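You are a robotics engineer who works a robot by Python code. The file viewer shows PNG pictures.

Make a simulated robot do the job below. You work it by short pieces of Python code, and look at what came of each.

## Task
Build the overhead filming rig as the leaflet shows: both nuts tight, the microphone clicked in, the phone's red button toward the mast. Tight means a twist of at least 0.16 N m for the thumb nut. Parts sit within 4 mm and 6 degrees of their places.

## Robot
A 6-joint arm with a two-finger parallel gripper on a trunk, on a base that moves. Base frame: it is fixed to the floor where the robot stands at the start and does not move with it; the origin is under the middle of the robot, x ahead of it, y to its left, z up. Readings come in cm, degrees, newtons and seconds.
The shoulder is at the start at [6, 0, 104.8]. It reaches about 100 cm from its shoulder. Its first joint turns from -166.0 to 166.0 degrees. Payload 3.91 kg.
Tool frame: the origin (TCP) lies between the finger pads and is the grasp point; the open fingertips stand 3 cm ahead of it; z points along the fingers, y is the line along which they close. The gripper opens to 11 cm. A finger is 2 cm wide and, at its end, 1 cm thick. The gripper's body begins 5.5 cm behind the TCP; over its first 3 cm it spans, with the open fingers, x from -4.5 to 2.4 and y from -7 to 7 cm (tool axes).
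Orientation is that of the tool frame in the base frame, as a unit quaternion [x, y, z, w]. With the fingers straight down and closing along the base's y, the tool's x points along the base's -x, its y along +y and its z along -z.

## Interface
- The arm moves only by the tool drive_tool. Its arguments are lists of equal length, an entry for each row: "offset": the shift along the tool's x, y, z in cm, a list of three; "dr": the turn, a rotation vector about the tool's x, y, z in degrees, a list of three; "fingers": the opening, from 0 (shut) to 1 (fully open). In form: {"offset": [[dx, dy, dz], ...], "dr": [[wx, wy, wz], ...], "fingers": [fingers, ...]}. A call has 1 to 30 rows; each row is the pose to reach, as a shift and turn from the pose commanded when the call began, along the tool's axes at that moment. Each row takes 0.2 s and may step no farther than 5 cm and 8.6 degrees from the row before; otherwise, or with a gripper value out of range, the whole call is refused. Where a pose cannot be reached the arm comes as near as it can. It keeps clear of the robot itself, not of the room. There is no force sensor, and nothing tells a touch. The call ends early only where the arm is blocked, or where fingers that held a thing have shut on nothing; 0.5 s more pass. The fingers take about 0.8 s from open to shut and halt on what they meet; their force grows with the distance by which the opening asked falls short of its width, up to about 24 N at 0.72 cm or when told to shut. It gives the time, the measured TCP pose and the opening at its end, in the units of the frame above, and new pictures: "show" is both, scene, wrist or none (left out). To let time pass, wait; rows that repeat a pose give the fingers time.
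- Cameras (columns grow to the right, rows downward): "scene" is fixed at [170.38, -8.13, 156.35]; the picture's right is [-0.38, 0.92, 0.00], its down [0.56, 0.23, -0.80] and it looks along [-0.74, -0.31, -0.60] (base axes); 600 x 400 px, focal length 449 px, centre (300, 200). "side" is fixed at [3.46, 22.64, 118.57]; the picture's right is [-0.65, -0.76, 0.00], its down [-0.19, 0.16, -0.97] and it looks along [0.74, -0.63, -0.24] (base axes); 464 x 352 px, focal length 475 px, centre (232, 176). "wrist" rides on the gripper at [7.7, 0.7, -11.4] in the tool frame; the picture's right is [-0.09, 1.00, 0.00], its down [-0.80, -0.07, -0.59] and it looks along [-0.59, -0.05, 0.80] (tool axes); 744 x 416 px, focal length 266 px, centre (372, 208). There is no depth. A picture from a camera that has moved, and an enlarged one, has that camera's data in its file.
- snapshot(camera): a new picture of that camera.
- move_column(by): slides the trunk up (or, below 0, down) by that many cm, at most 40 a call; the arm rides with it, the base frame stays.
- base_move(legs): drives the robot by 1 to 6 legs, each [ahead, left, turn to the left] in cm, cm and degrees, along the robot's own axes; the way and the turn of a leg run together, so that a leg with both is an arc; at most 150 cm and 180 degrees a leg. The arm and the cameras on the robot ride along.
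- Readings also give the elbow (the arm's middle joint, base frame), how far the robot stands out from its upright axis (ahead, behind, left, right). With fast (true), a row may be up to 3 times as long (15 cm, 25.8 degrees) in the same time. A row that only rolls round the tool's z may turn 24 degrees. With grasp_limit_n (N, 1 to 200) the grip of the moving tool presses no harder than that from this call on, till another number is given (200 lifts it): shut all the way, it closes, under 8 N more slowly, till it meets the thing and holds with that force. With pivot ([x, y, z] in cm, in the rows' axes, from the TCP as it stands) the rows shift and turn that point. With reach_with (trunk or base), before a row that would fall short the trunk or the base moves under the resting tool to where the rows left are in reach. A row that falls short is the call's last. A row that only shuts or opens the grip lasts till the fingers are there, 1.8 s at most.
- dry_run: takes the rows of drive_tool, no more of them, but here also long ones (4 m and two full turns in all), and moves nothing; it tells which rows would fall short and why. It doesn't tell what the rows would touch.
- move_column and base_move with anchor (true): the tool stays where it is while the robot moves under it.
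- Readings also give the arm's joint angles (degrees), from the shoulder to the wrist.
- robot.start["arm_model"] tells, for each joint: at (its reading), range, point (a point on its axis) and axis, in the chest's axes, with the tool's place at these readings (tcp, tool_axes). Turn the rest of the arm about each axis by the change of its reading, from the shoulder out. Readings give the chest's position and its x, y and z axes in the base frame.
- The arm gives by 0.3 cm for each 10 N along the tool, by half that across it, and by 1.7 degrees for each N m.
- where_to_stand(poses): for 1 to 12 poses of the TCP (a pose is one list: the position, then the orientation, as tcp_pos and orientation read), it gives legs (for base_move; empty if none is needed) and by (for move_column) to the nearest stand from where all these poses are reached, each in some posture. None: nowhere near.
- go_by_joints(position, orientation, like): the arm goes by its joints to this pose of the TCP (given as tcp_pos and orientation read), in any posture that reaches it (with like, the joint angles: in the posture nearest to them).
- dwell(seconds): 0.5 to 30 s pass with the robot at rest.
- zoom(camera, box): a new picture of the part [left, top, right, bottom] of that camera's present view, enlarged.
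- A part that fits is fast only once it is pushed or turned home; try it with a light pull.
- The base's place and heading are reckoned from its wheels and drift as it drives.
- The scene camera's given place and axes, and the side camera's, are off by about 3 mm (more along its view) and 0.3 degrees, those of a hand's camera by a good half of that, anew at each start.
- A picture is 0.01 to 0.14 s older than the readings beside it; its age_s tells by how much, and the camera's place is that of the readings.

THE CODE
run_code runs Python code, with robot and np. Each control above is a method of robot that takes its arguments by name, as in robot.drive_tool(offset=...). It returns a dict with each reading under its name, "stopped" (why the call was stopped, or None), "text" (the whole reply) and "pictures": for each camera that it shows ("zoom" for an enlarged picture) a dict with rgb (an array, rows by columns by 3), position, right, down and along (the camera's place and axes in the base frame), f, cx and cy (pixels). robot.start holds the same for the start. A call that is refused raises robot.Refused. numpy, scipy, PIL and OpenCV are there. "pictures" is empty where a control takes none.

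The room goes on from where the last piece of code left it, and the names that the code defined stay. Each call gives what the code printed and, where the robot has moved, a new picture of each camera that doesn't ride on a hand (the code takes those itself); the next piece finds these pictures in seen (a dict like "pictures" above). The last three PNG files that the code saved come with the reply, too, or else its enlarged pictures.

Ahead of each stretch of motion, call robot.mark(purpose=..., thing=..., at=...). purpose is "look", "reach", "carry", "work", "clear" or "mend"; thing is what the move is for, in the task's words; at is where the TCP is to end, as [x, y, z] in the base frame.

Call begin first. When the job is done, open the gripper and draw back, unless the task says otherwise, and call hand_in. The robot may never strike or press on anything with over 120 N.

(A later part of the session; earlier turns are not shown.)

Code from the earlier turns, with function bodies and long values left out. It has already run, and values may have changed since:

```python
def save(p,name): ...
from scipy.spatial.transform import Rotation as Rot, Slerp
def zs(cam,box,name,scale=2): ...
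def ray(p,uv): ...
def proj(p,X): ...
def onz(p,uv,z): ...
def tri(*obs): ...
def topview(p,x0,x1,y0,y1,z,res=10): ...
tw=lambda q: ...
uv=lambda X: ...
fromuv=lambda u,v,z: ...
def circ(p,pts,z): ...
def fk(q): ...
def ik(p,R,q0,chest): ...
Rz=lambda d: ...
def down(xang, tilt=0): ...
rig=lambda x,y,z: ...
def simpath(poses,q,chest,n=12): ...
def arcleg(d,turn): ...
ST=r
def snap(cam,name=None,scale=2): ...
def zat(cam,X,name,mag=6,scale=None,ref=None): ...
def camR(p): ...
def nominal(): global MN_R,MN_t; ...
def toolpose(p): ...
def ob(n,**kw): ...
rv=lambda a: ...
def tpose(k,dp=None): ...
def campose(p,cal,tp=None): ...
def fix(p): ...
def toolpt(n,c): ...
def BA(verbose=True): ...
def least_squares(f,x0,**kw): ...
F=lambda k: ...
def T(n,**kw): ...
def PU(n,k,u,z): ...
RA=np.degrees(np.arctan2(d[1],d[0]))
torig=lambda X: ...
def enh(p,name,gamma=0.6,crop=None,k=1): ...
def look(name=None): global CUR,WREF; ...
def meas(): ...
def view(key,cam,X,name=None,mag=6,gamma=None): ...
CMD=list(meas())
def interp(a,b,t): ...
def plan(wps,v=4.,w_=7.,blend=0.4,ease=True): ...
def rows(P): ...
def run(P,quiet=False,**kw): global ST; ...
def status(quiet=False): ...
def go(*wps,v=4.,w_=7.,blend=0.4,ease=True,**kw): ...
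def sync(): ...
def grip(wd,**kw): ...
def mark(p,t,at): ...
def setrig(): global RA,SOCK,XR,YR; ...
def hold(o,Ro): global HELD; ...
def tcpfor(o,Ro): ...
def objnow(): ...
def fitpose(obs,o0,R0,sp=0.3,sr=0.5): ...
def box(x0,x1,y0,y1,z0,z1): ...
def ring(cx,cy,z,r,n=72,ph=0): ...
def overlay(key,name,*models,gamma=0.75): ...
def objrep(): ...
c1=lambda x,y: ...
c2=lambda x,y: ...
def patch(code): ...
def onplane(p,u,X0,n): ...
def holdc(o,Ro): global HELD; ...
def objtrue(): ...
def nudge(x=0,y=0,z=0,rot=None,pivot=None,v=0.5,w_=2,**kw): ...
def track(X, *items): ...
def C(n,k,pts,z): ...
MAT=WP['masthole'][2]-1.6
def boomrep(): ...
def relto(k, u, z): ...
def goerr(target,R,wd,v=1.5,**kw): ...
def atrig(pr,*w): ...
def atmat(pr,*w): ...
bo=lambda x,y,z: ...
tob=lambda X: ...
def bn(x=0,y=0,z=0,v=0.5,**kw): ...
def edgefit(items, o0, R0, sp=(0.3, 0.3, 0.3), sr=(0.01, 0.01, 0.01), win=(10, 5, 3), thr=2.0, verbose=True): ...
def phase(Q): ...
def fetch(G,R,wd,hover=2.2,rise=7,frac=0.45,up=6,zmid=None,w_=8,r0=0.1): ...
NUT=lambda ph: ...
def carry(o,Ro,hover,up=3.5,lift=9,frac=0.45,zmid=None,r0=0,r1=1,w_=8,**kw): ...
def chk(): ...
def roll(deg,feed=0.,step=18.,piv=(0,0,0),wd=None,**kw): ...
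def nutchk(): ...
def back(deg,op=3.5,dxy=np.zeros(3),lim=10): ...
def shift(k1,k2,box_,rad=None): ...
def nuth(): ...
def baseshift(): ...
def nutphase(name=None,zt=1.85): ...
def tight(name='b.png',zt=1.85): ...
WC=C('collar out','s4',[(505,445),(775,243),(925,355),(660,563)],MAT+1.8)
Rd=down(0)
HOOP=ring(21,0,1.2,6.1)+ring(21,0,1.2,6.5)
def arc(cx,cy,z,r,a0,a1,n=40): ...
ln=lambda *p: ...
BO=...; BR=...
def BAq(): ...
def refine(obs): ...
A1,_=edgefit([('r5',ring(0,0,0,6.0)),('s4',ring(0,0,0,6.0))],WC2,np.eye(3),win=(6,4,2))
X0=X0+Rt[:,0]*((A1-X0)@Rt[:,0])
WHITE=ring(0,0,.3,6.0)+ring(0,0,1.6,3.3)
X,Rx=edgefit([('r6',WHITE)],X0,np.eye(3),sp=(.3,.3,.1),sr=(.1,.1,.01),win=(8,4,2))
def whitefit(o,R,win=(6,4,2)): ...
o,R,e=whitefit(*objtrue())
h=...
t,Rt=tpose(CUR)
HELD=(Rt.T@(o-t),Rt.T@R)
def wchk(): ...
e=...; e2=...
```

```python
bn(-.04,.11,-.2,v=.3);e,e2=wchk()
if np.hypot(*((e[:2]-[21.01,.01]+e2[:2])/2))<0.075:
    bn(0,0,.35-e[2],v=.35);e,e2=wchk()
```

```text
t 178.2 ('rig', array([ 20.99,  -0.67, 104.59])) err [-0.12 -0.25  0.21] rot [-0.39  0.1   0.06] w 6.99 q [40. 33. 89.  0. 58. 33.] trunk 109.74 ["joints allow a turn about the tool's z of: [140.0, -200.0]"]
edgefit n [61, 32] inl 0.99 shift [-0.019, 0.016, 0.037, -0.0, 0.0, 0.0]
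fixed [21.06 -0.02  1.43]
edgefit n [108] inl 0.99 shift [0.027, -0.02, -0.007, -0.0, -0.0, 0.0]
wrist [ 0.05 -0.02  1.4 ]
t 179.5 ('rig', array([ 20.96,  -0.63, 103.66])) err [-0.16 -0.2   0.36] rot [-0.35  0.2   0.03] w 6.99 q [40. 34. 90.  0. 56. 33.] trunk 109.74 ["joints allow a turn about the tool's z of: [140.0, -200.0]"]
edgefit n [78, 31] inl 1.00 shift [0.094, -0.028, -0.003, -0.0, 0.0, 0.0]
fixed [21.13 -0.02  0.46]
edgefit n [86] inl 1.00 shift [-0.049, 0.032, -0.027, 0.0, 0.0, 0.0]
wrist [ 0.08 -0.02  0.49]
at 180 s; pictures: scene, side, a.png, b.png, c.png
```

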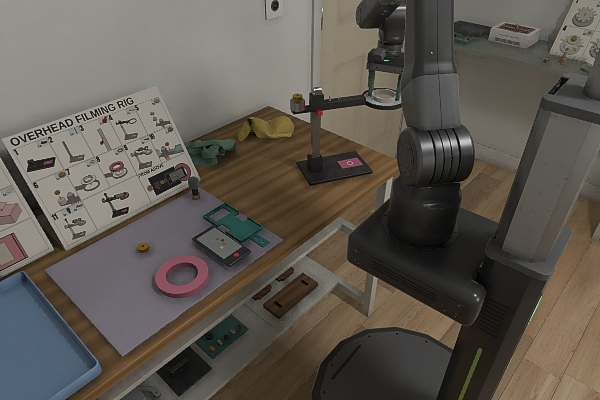

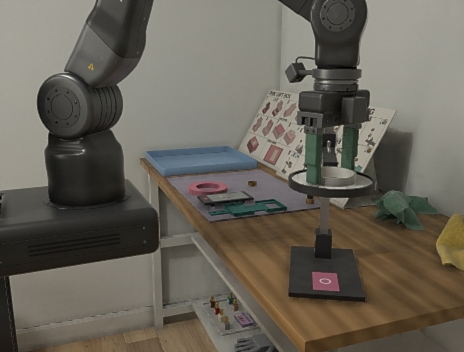

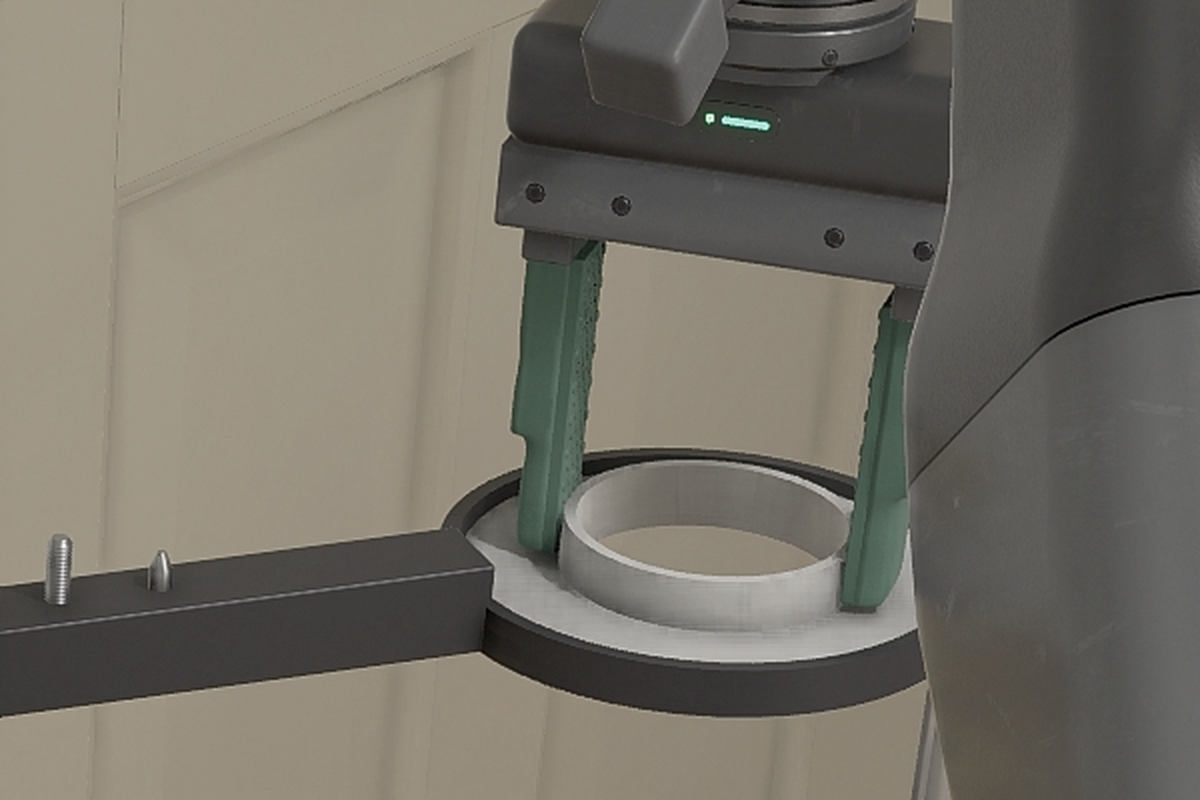

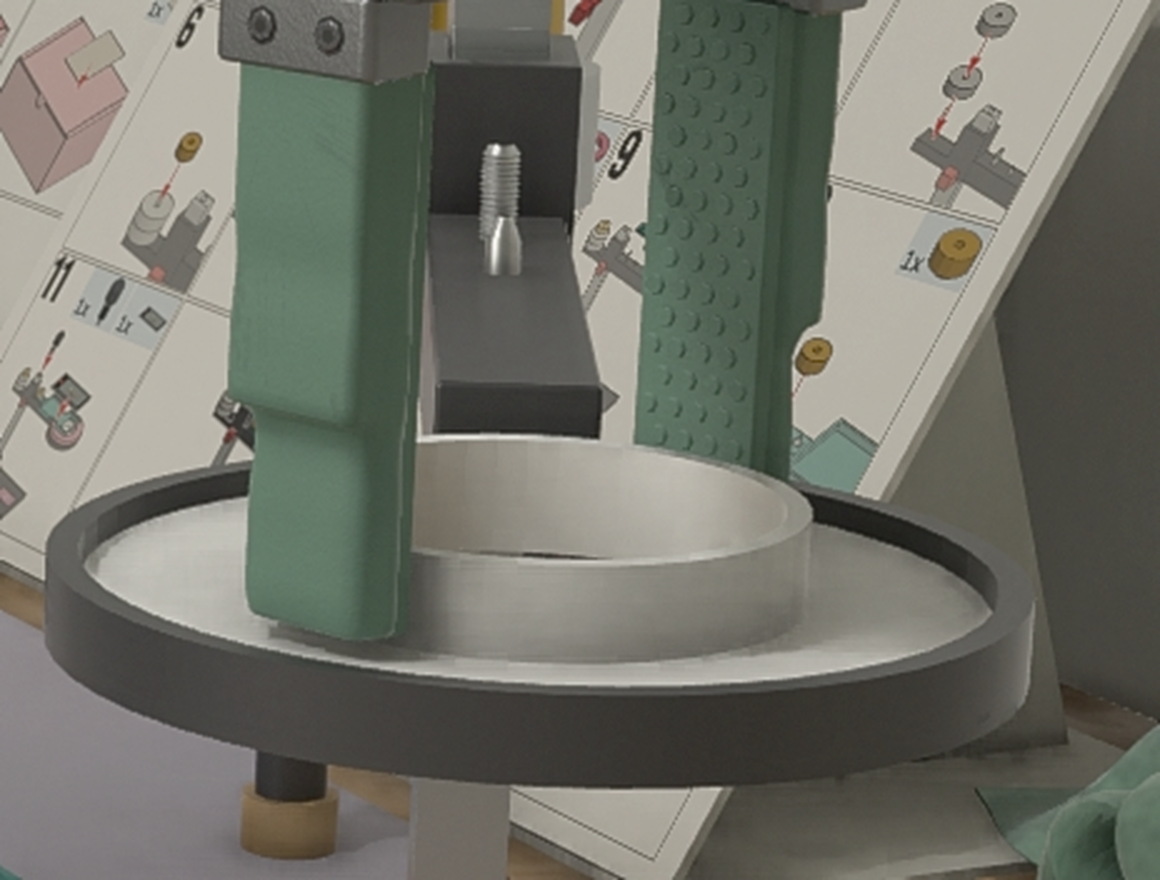

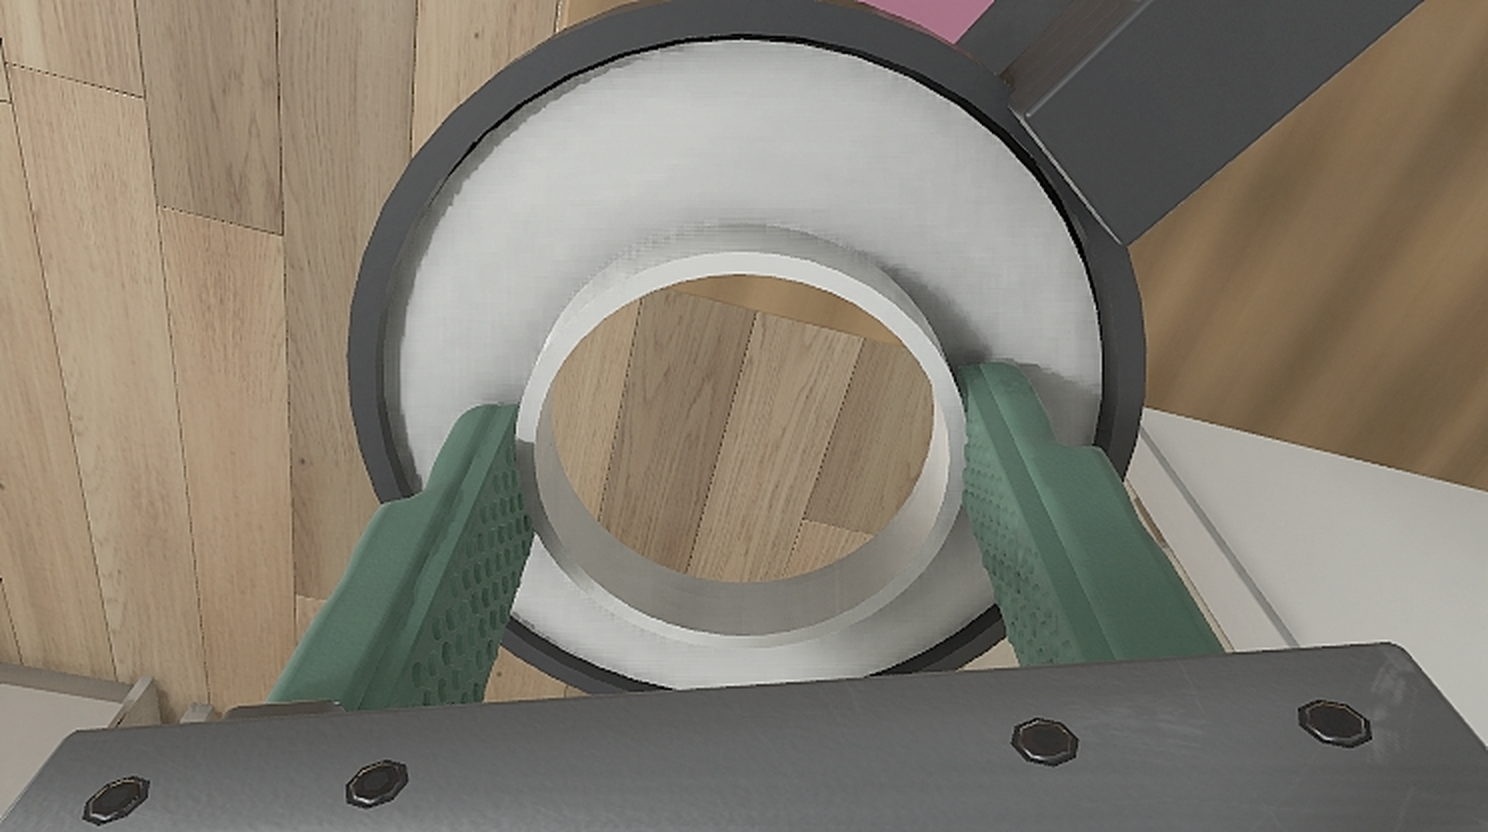

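```python
PC,_=edgefit([('s5',arc(0,0,0,6.0,170,290)+ring(0,0,0,3.67))],C('pink in','s5',[(311,430),(545,267),(697,380),(465,546)],MAT+1.6),np.eye(3),sp=(.3,.3,.01));print(uv(PC))
C('pink out','s5',[(184,460),(570,185),(820,355),(440,641)],MAT+1.6)
bn(-.06,0,-.17)
mark('clear','diffuser ring',CMD[0]+[0,0,6]);grip(8.2)
Rk=down(0);Gk=np.r_[PC[0],PC[1]-4.77,MAT+0.9+3]
mark('reach','pink ring',Gk)
BMAT=[np.array([.28,0,.4]),np.array([.15,0,-.15])]
fetch(Gk,Rk,3.8,hover=2.0,zmid=111.5,rise=8,r0=0.0,frac=.45)
look('a.png');view('u1','wrist',PC,'b.png',mag=1.8);view('u2','scene',CMD[0]+[0,2,1],'c.png');view('r3','side',rig(21,0,101),None,mag=4.5);view('k4','side',rig(4,0,101));view('r4','scene',rig(18,0,101));
```

```text
pink in uv [129.   -18.56  80.22] rig [-44.77 -32.38  80.22] dia 7.34 err 0.01
edgefit n [221] inl 0.99 shift [0.02, -0.005, 0.0, -0.0, 0.0, -0.0]
[129.02 -18.56  80.22]
pink out uv [129.   -18.56  80.22] rig [-44.77 -32.38  80.22] dia 12.04 err 0.01
t 180.2 ('rig', array([ 20.98,  -0.55, 103.46])) err [-0.08 -0.13  0.32] rot [-0.41  0.12  0.08] w 6.99 q [40. 34. 90.  0. 56. 33.] trunk 109.74 ["joints allow a turn about the tool's z of: [140.0, -200.0]"]
t 180.8 ('rig', array([ 20.9 ,  -0.63, 103.3 ])) err [-0.15 -0.21  0.16] rot [0.03 0.02 0.03] w 8.19 q [40. 34. 90.  0. 55. 33.] trunk 109.74 ["joints allow a turn about the tool's z of: [140.0, -200.0]"]
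25 rows
t 187.0 ('uv', array([130.6 , -22.87,  84.5 ])) err [0.2  0.16 0.38] rot [ 0.16  0.08 -0.23] w 3.87 q [-48.  62.  73.   0.  44. 120.] trunk 109.81 ["joints allow a turn about the tool's z of: [50.0, -290.0]"]
at 187 s; pictures: scene, side, a.png, b.png, c.png
```

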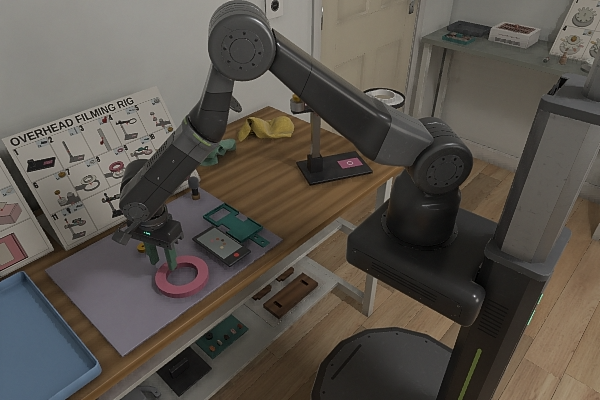

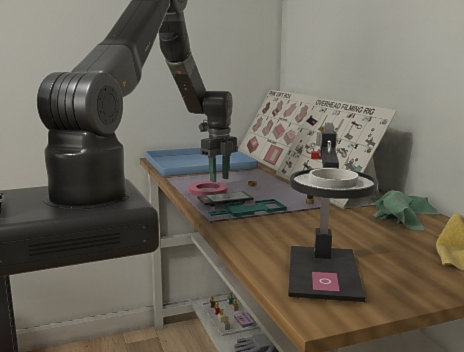

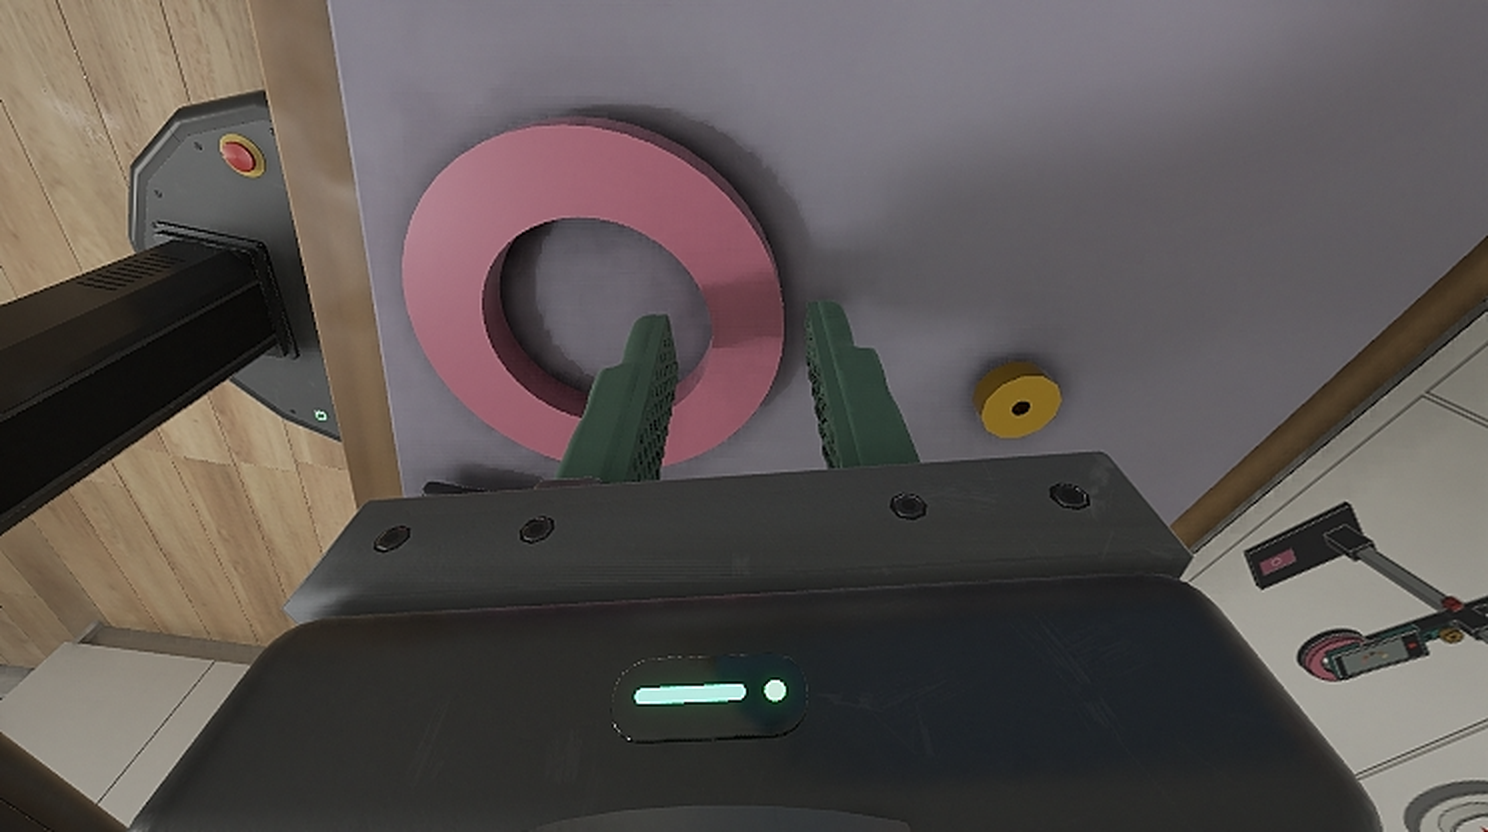

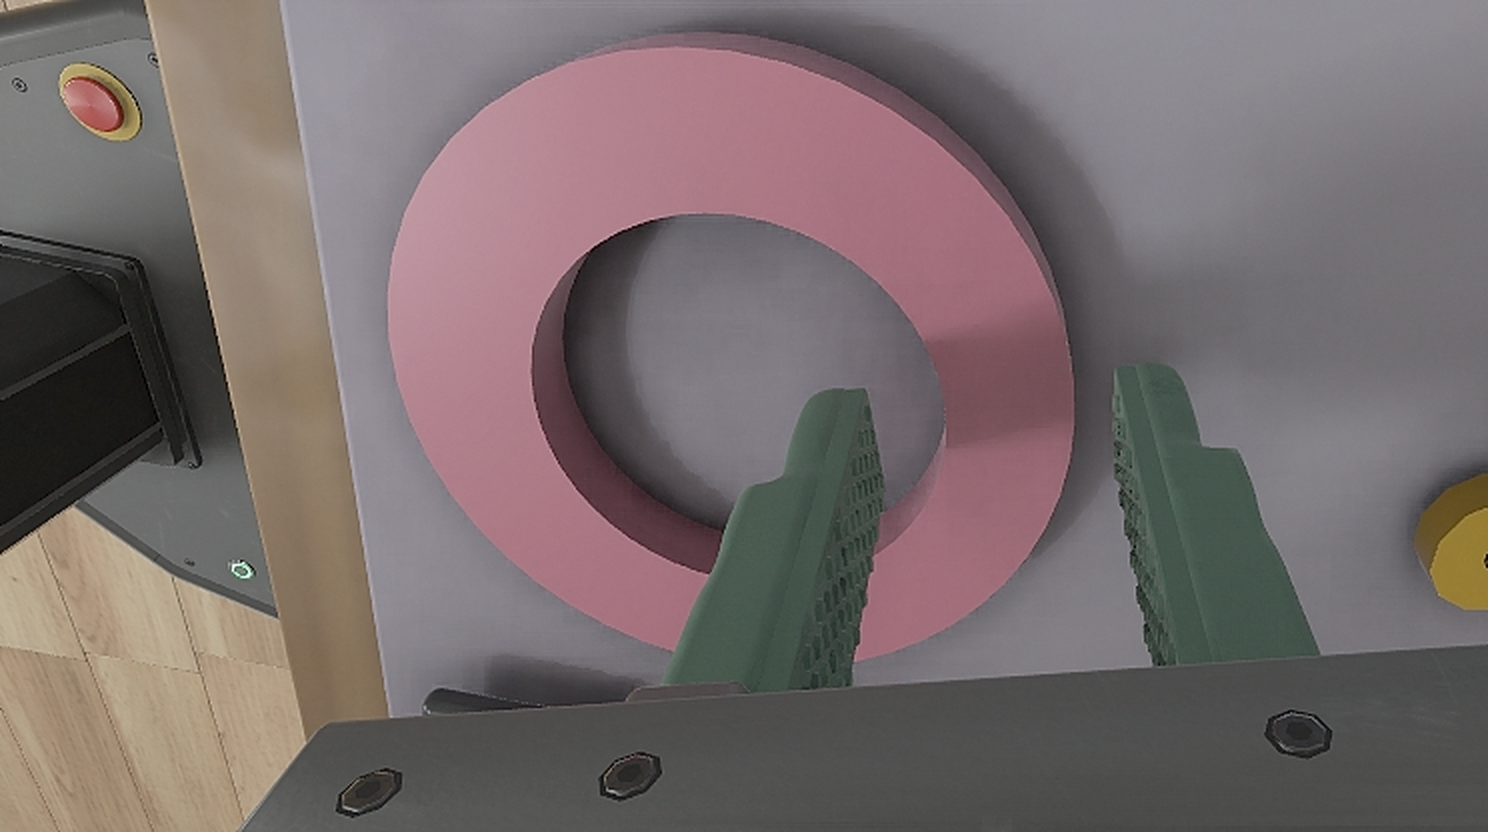

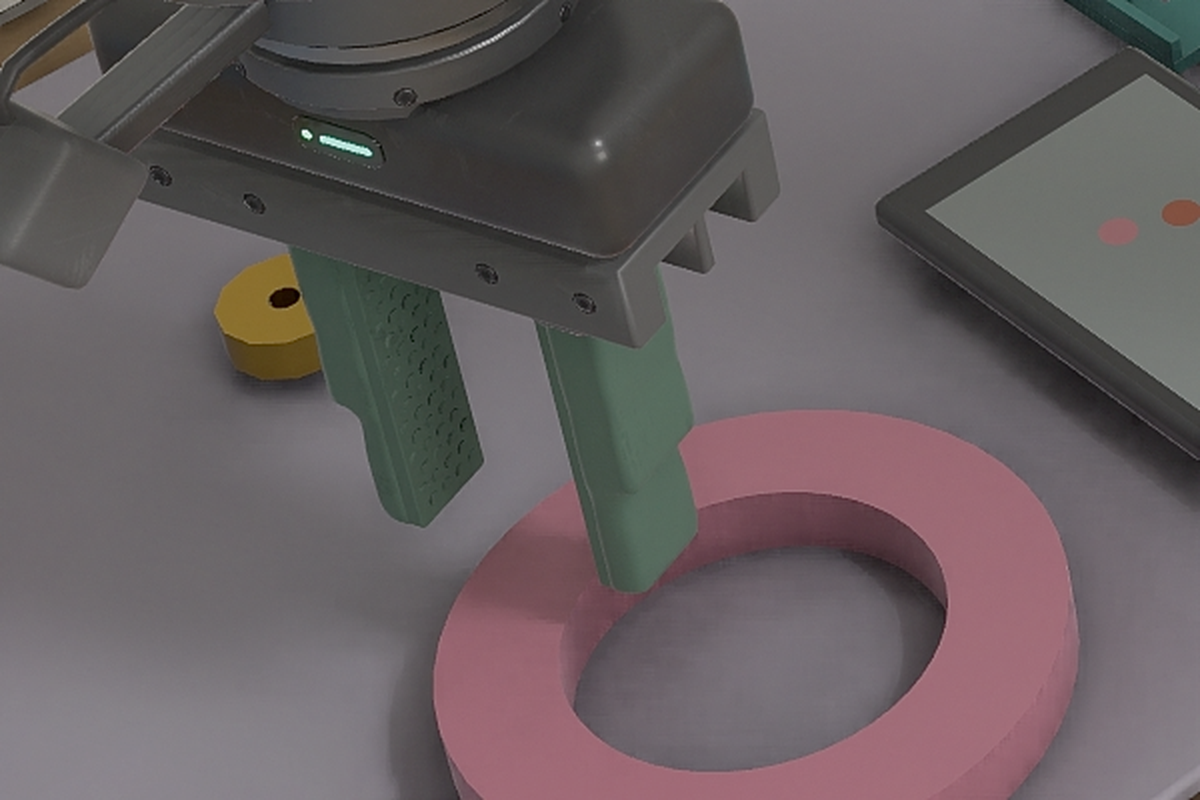

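```python
refine([('Ts1','u2',(160,175)),('Ts2','u2',(254,203.5)),('Ts3','u2',(486,273.5)),('Ts4','u2',(584,303))])
PINK=ring(0,0,1.6,6.0)+ring(0,0,1.6,3.67)
PC,_=edgefit([('s5',arc(0,0,1.6,6.0,170,290)+ring(0,0,1.6,3.67)),('u1',PINK)],PC-[0,0,1.6],np.eye(3),win=(4,3,2));print(uv(PC))
def boomfit(extra=[]):
    global BO,BR
    BO,BR=edgefit([('r3',arc(21,0,0,6.5,-80,80)+arc(21,0,1.2,6.5,100,140)+arc(21,0,1.2,6.5,220,260)),('k4',ln((1.72,-1.32,2.4),(1.72,-1.32,4.8),(1.72,1.32,4.8),(1.72,1.32,2.4)))]+extra,BO,BR,sp=(.1,.1,.02),sr=(.3,.5,.5),win=(8,4,2));boomrep()
boomfit([('r4',arc(21,0,1.2,6.5,-10,110))])
WO,WR=edgefit([('r3',arc(0,0,1.6,3.6,110,250)),('r4',arc(0,0,1.6,3.6,-10,110))],bo(21,0,.3),BR,sr=(.5,.5,.01),win=(5,3,2));print(tob(WO))
overlay('r3','a.png',(HOOP,BO,BR),(ring(0,0,1.6,3.6),WO,WR));overlay('r4','b.png',(HOOP,BO,BR),(ring(0,0,1.6,3.6),WO,WR))
```

```text
refine [ 0.06  0.03 -0.08 -0.03  0.01 -0.04] [-0.   0.7 -0.4  0.1  0.4 -0.4  0.1 -0.7]
edgefit n [221, 320] inl 0.98 shift [0.024, 0.033, 0.047, 0.0, 0.0, 0.0]
[129.03 -18.52  78.67]
edgefit n [185, 49, 78] inl 0.94 shift [0.002, 0.015, 0.001, -0.069, 0.377, 0.803]
boom [-0.01  0.04 99.72] [-0.06  0.52 -0.75] stud1 [ -5.56   0.12 104.57] stud2 [  4.03  -0.01 103.57] hoop [ 21.    -0.23 100.73]
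edgefit n [39, 38] inl 0.99 shift [0.039, -0.022, 0.018, -0.009, -0.031, 0.0]
[21.04 -0.02  0.32]
at 187 s; pictures: a.png, b.png
```

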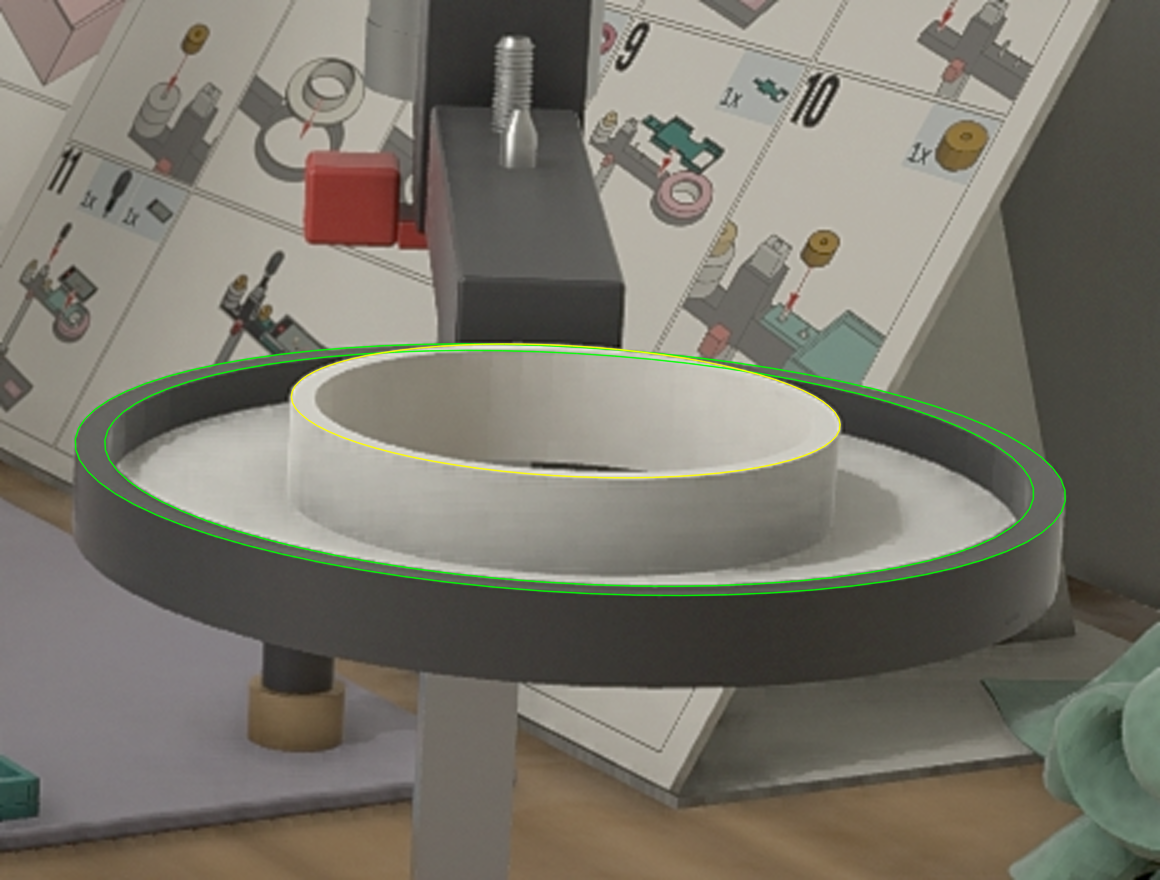

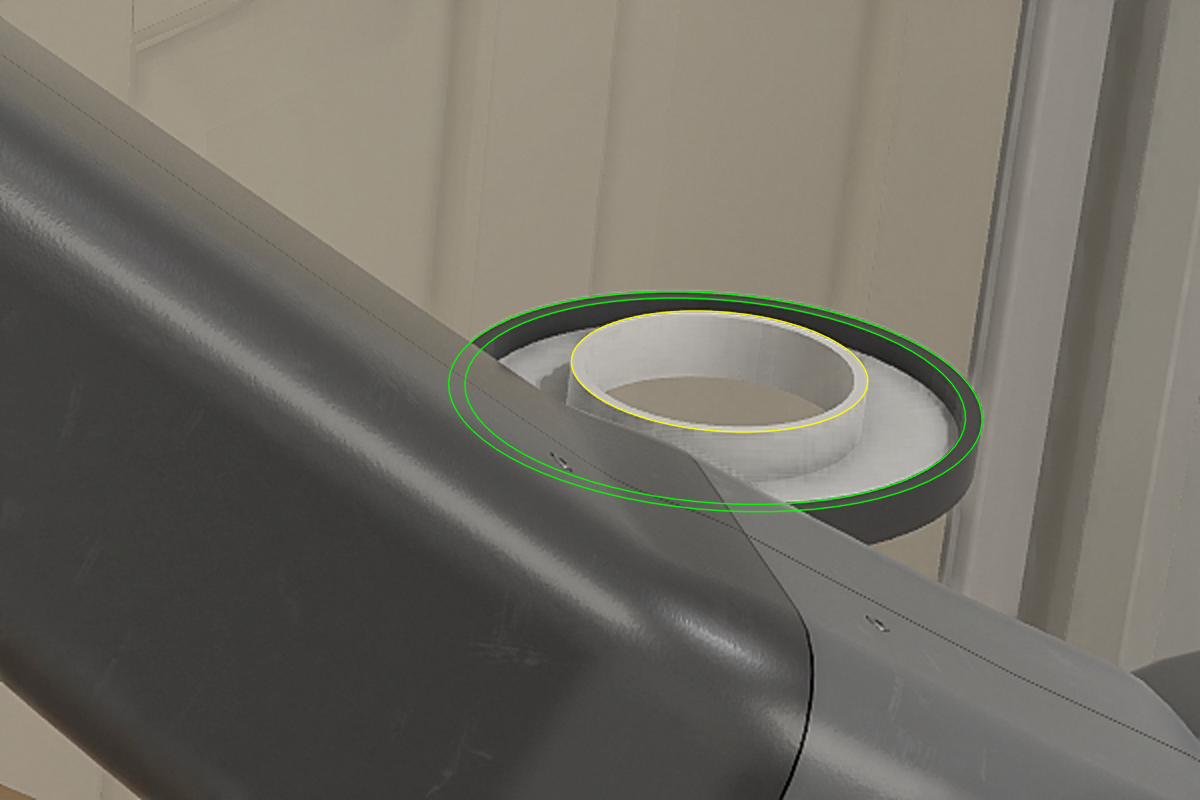

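```python
goerr(np.r_[PC[0],PC[1]-4.77,PC[2]+0.85+3],Rk,3.8);grip(0)
assert 2.2<ST['width']<2.6
mark('carry','pink ring',bo(21,0,4.9)+[0,-4.77,0])
go((CMD[0]+[0,0,2.5],),v=1.5)
look();t,Rt=tpose(CUR);X0=t+Rt@[0,-4.79,3.85];view('u1','wrist',X0,None,mag=1.7);view('u3','side',X0,'b.png');view('u2','scene',X0+[0,-2,2])
X,Rx=edgefit([('u1',PINK)],X0,Rt@np.diag([1,-1,-1.]),sp=(.3,.1,.2),sr=(2,2,.01),win=(10,4,2))
HELD=(Rt.T@(X-t),Rt.T@Rx@Rz(RA));print(HELD[0]);overlay('u1','a.png',(PINK,X,Rx))
```

```text
t 188.0 ('uv', array([130.81, -23.18,  82.51])) err [0.35 0.02 0.29] rot [ 0.1   0.12 -0.37] w 3.87 q [-48.  65.  72.   0.  43. 120.] trunk 109.81 ["joints allow a turn about the tool's z of: [50.0, -290.0]"]
t 188.8 ('uv', array([130.91, -23.23,  82.53])) err [ 0.45 -0.03  0.32] rot [ 0.12  0.23 -0.  ] w 2.35 q [-48.  65.  72.   0.  44. 120.] trunk 109.81 ["joints allow a turn about the tool's z of: [50.0, -290.0]"]
t 190.0 ('uv', array([130.9 , -23.1 ,  85.08])) err [0.44 0.09 0.37] rot [0.11 0.19 0.12] w 2.38 q [-48.  62.  72.  -0.  46. 120.] trunk 109.8 ["joints allow a turn about the tool's z of: [50.0, -290.0]"]
edgefit n [296] inl 0.97 shift [0.014, -0.014, -0.026, -0.104, -0.003, -0.0]
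[ 0.01 -4.78  3.88]
at 190 s; pictures: scene, side, b.png, a.png
```

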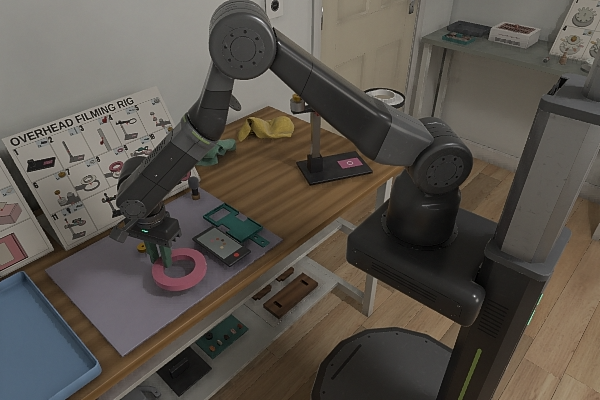

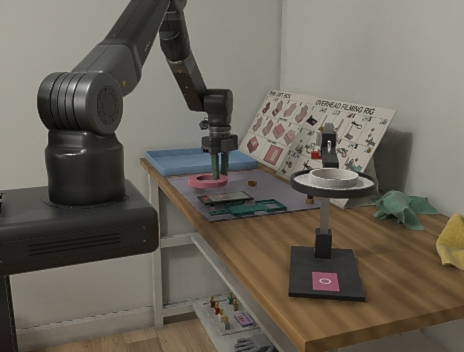

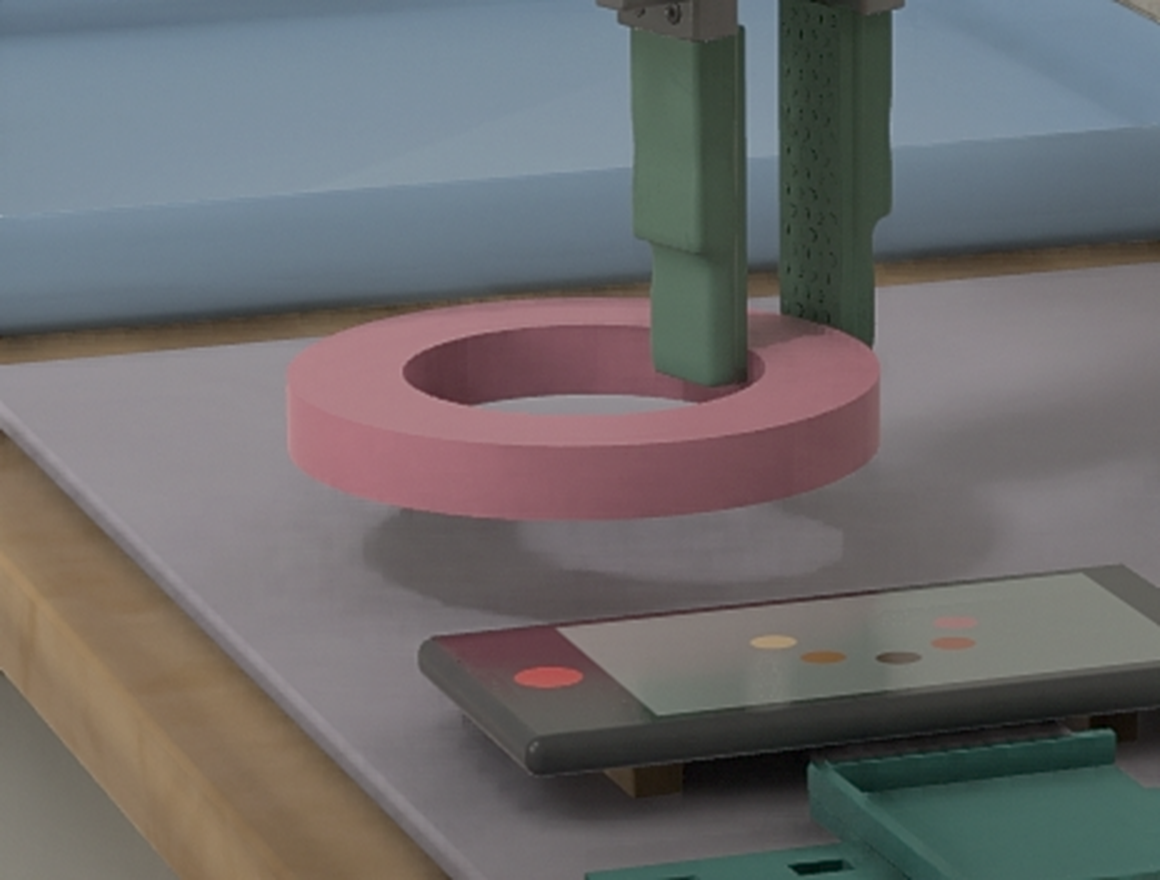

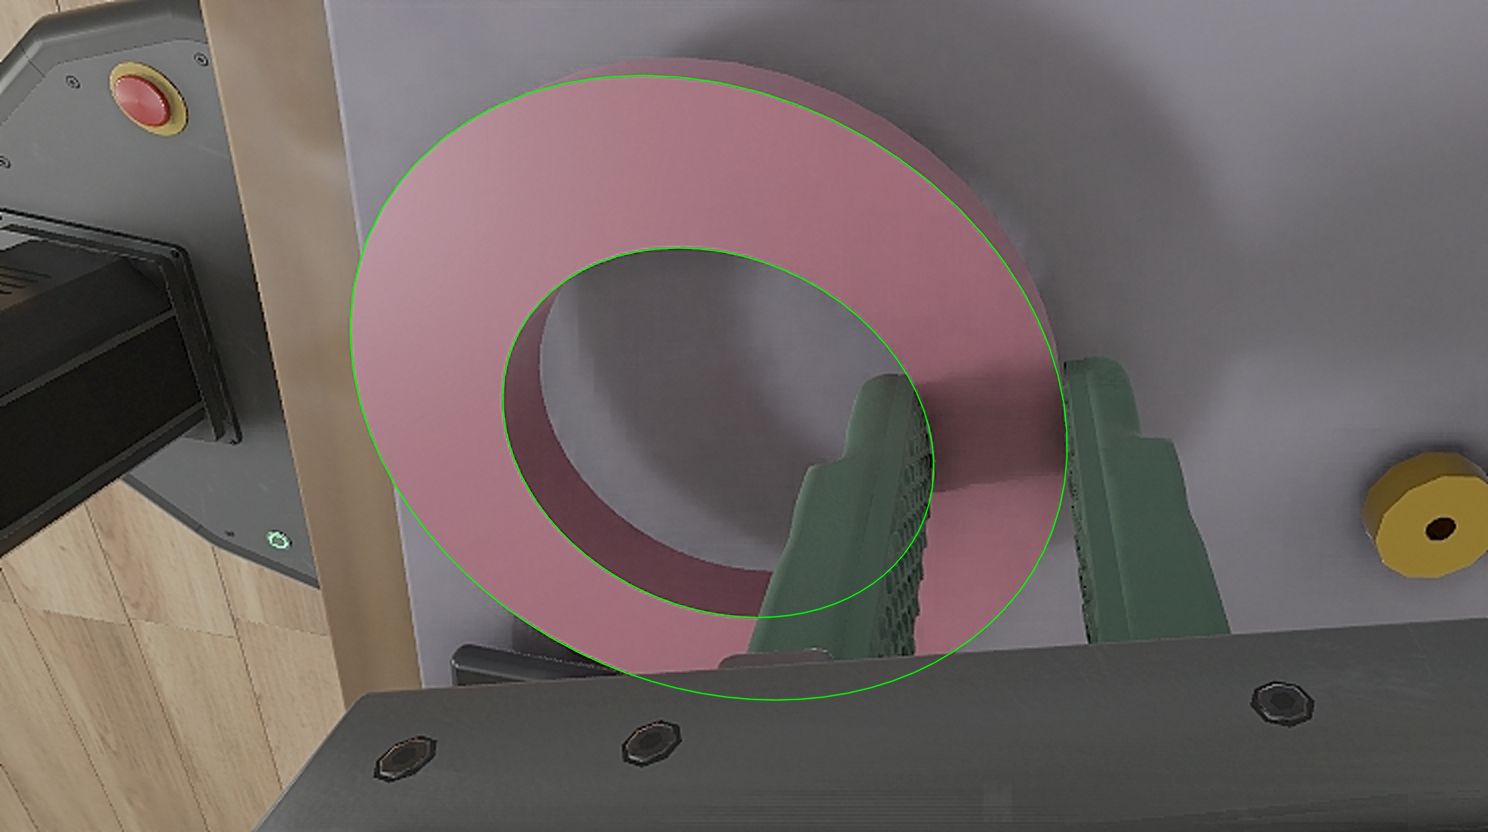

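```python
BRIG=[np.array([-.15,-.21,.2]),np.array([-.3,.15,.05])]
carry(bo(21.03,0,2.2),BR,0.45,up=5.5,lift=7)
def pchk():
    look();view('t1','scene',rig(18,0,105),'a.png');view('t2','side',rig(21,0,102.5),'b.png',mag=4.5);view('t3','wrist',bo(21,0,0),'c.png',mag=1.6)
    o,R=objnow()
    o,R=edgefit([('t1',arc(0,0,1.6,3.67,-170,100)+arc(0,0,1.6,6,20,110)+arc(0,0,1.6,6,-190,-80)),('t2',arc(0,0,1.6,6,-170,120)+arc(0,0,1.6,3.67,-170,110))],o,R,sr=(.5,.5,.01),win=(8,4,2));e=tob(o);print('fixed',e,Rot.from_matrix(BR.T@R).as_rotvec(degrees=True),'hoop px',shift('r3','t2',(80,600,1060,700),40));return e
e=pchk()
```

```text
25 rows every row is in reach
t 196.2 ('rig', array([ 17.64,   2.93, 105.96])) err [ 0.01 -0.2   0.08] rot [-0.12  0.08 -0.26] w 2.38 q [36. 35. 84.  0. 62. 37.] trunk 109.8 ["joints allow a turn about the tool's z of: [130.0, -210.0]"]
edgefit n [136, 302] inl 0.95 shift [0.093, -0.035, 0.051, -0.064, -0.004, -0.0]
fixed [21.27 -0.03  2.58] [ 0.12 -0.07 -0.3 ] hoop px (array([-0.31, -0.17]), 0.99)
at 196 s; pictures: scene, side, a.png, b.png, c.png
```

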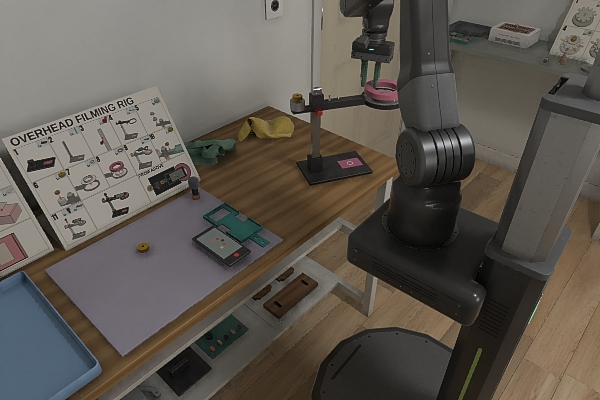

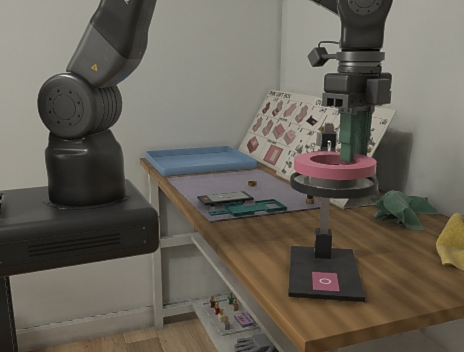

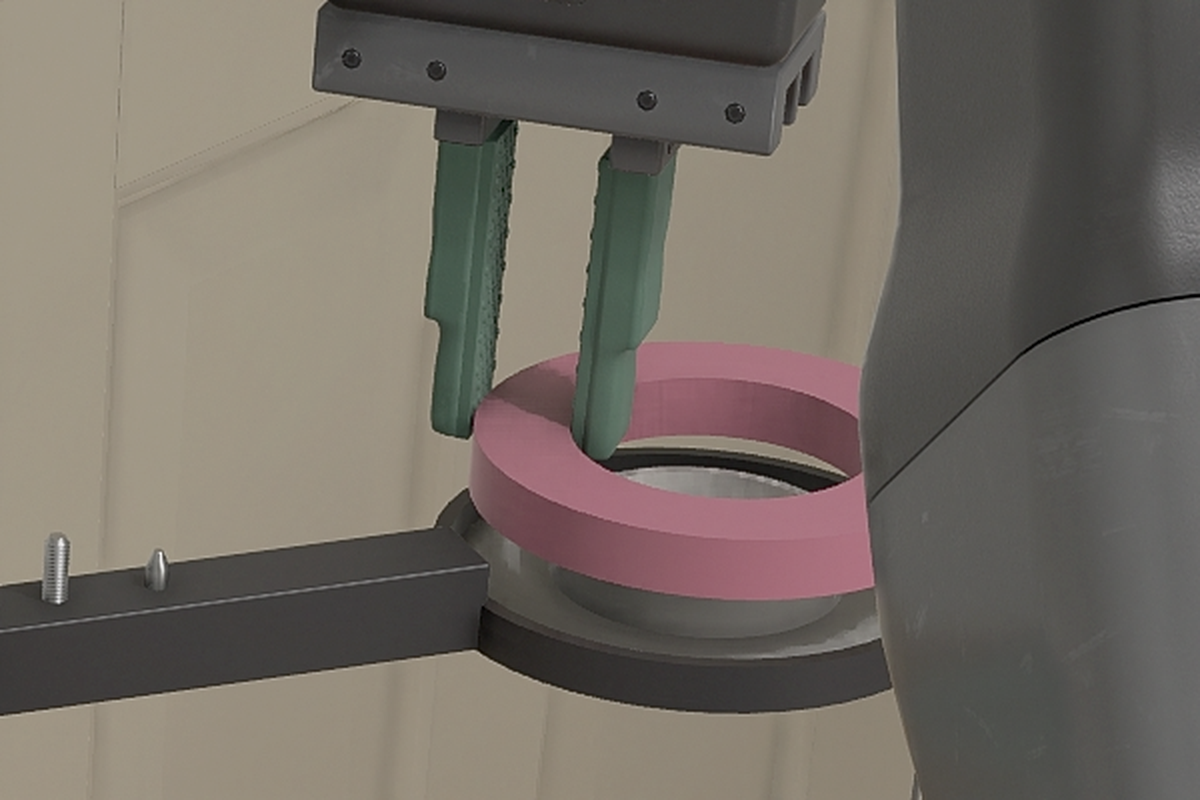

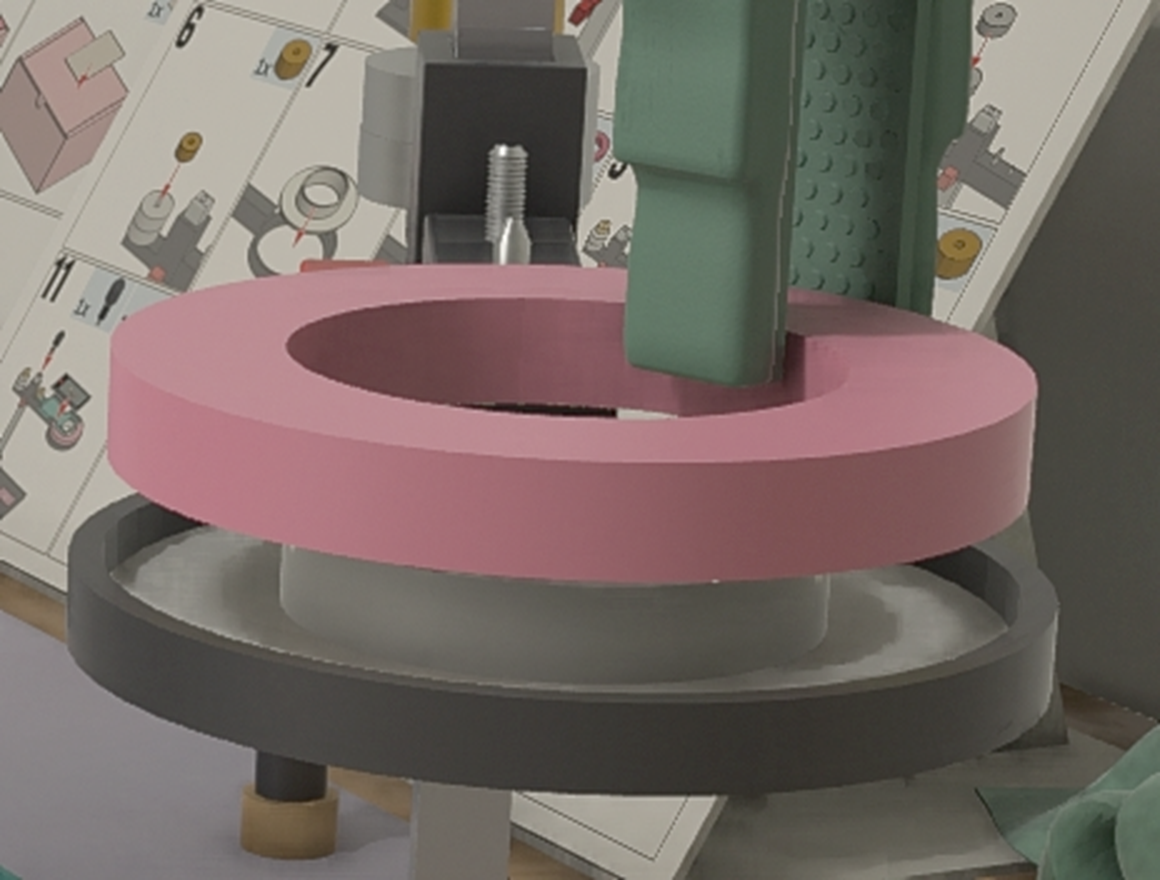

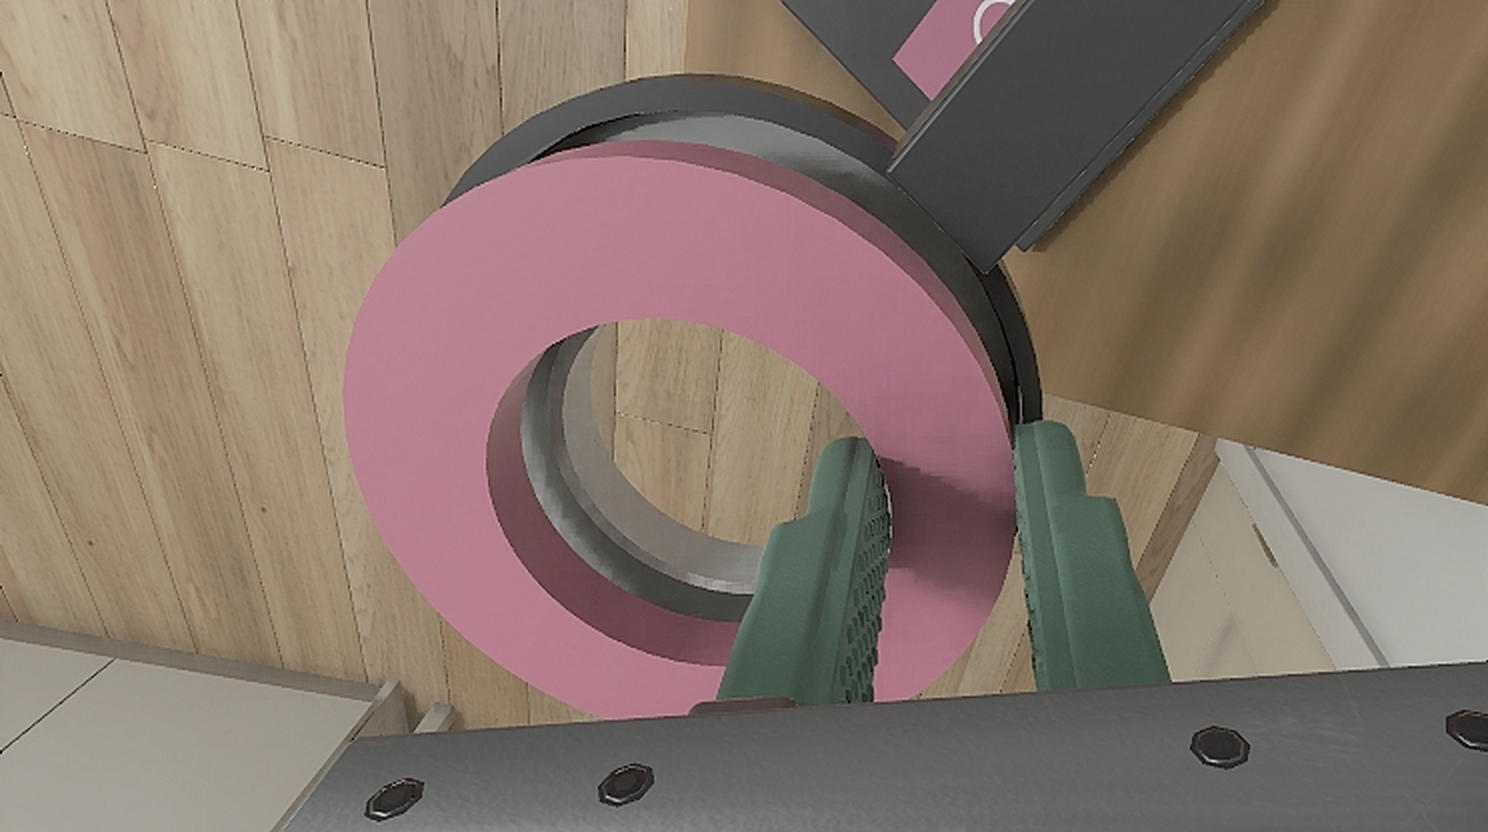

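```python
bn(-.14,0,-.45,v=.3);e=pchk()
if np.hypot(e[0]-21.04,e[1]+.02)<0.06:
    bn(0,0,1.5-e[2],v=.3);e=pchk()
```

```text
t 197.3 ('rig', array([ 17.34,   2.93, 105.52])) err [-0.15 -0.21  0.09] rot [-0.01 -0.01 -0.28] w 2.38 q [36. 35. 84.  0. 61. 37.] trunk 109.8 ["joints allow a turn about the tool's z of: [130.0, -210.0]"]
edgefit n [146, 303] inl 0.96 shift [0.077, 0.045, -0.011, -0.151, 0.108, -0.0]
fixed [20.96  0.04  2.07] [ 0.14 -0.05 -0.33] hoop px (array([-0.31, -0.17]), 0.99)
at 197 s; pictures: scene, side, a.png, b.png, c.png
```

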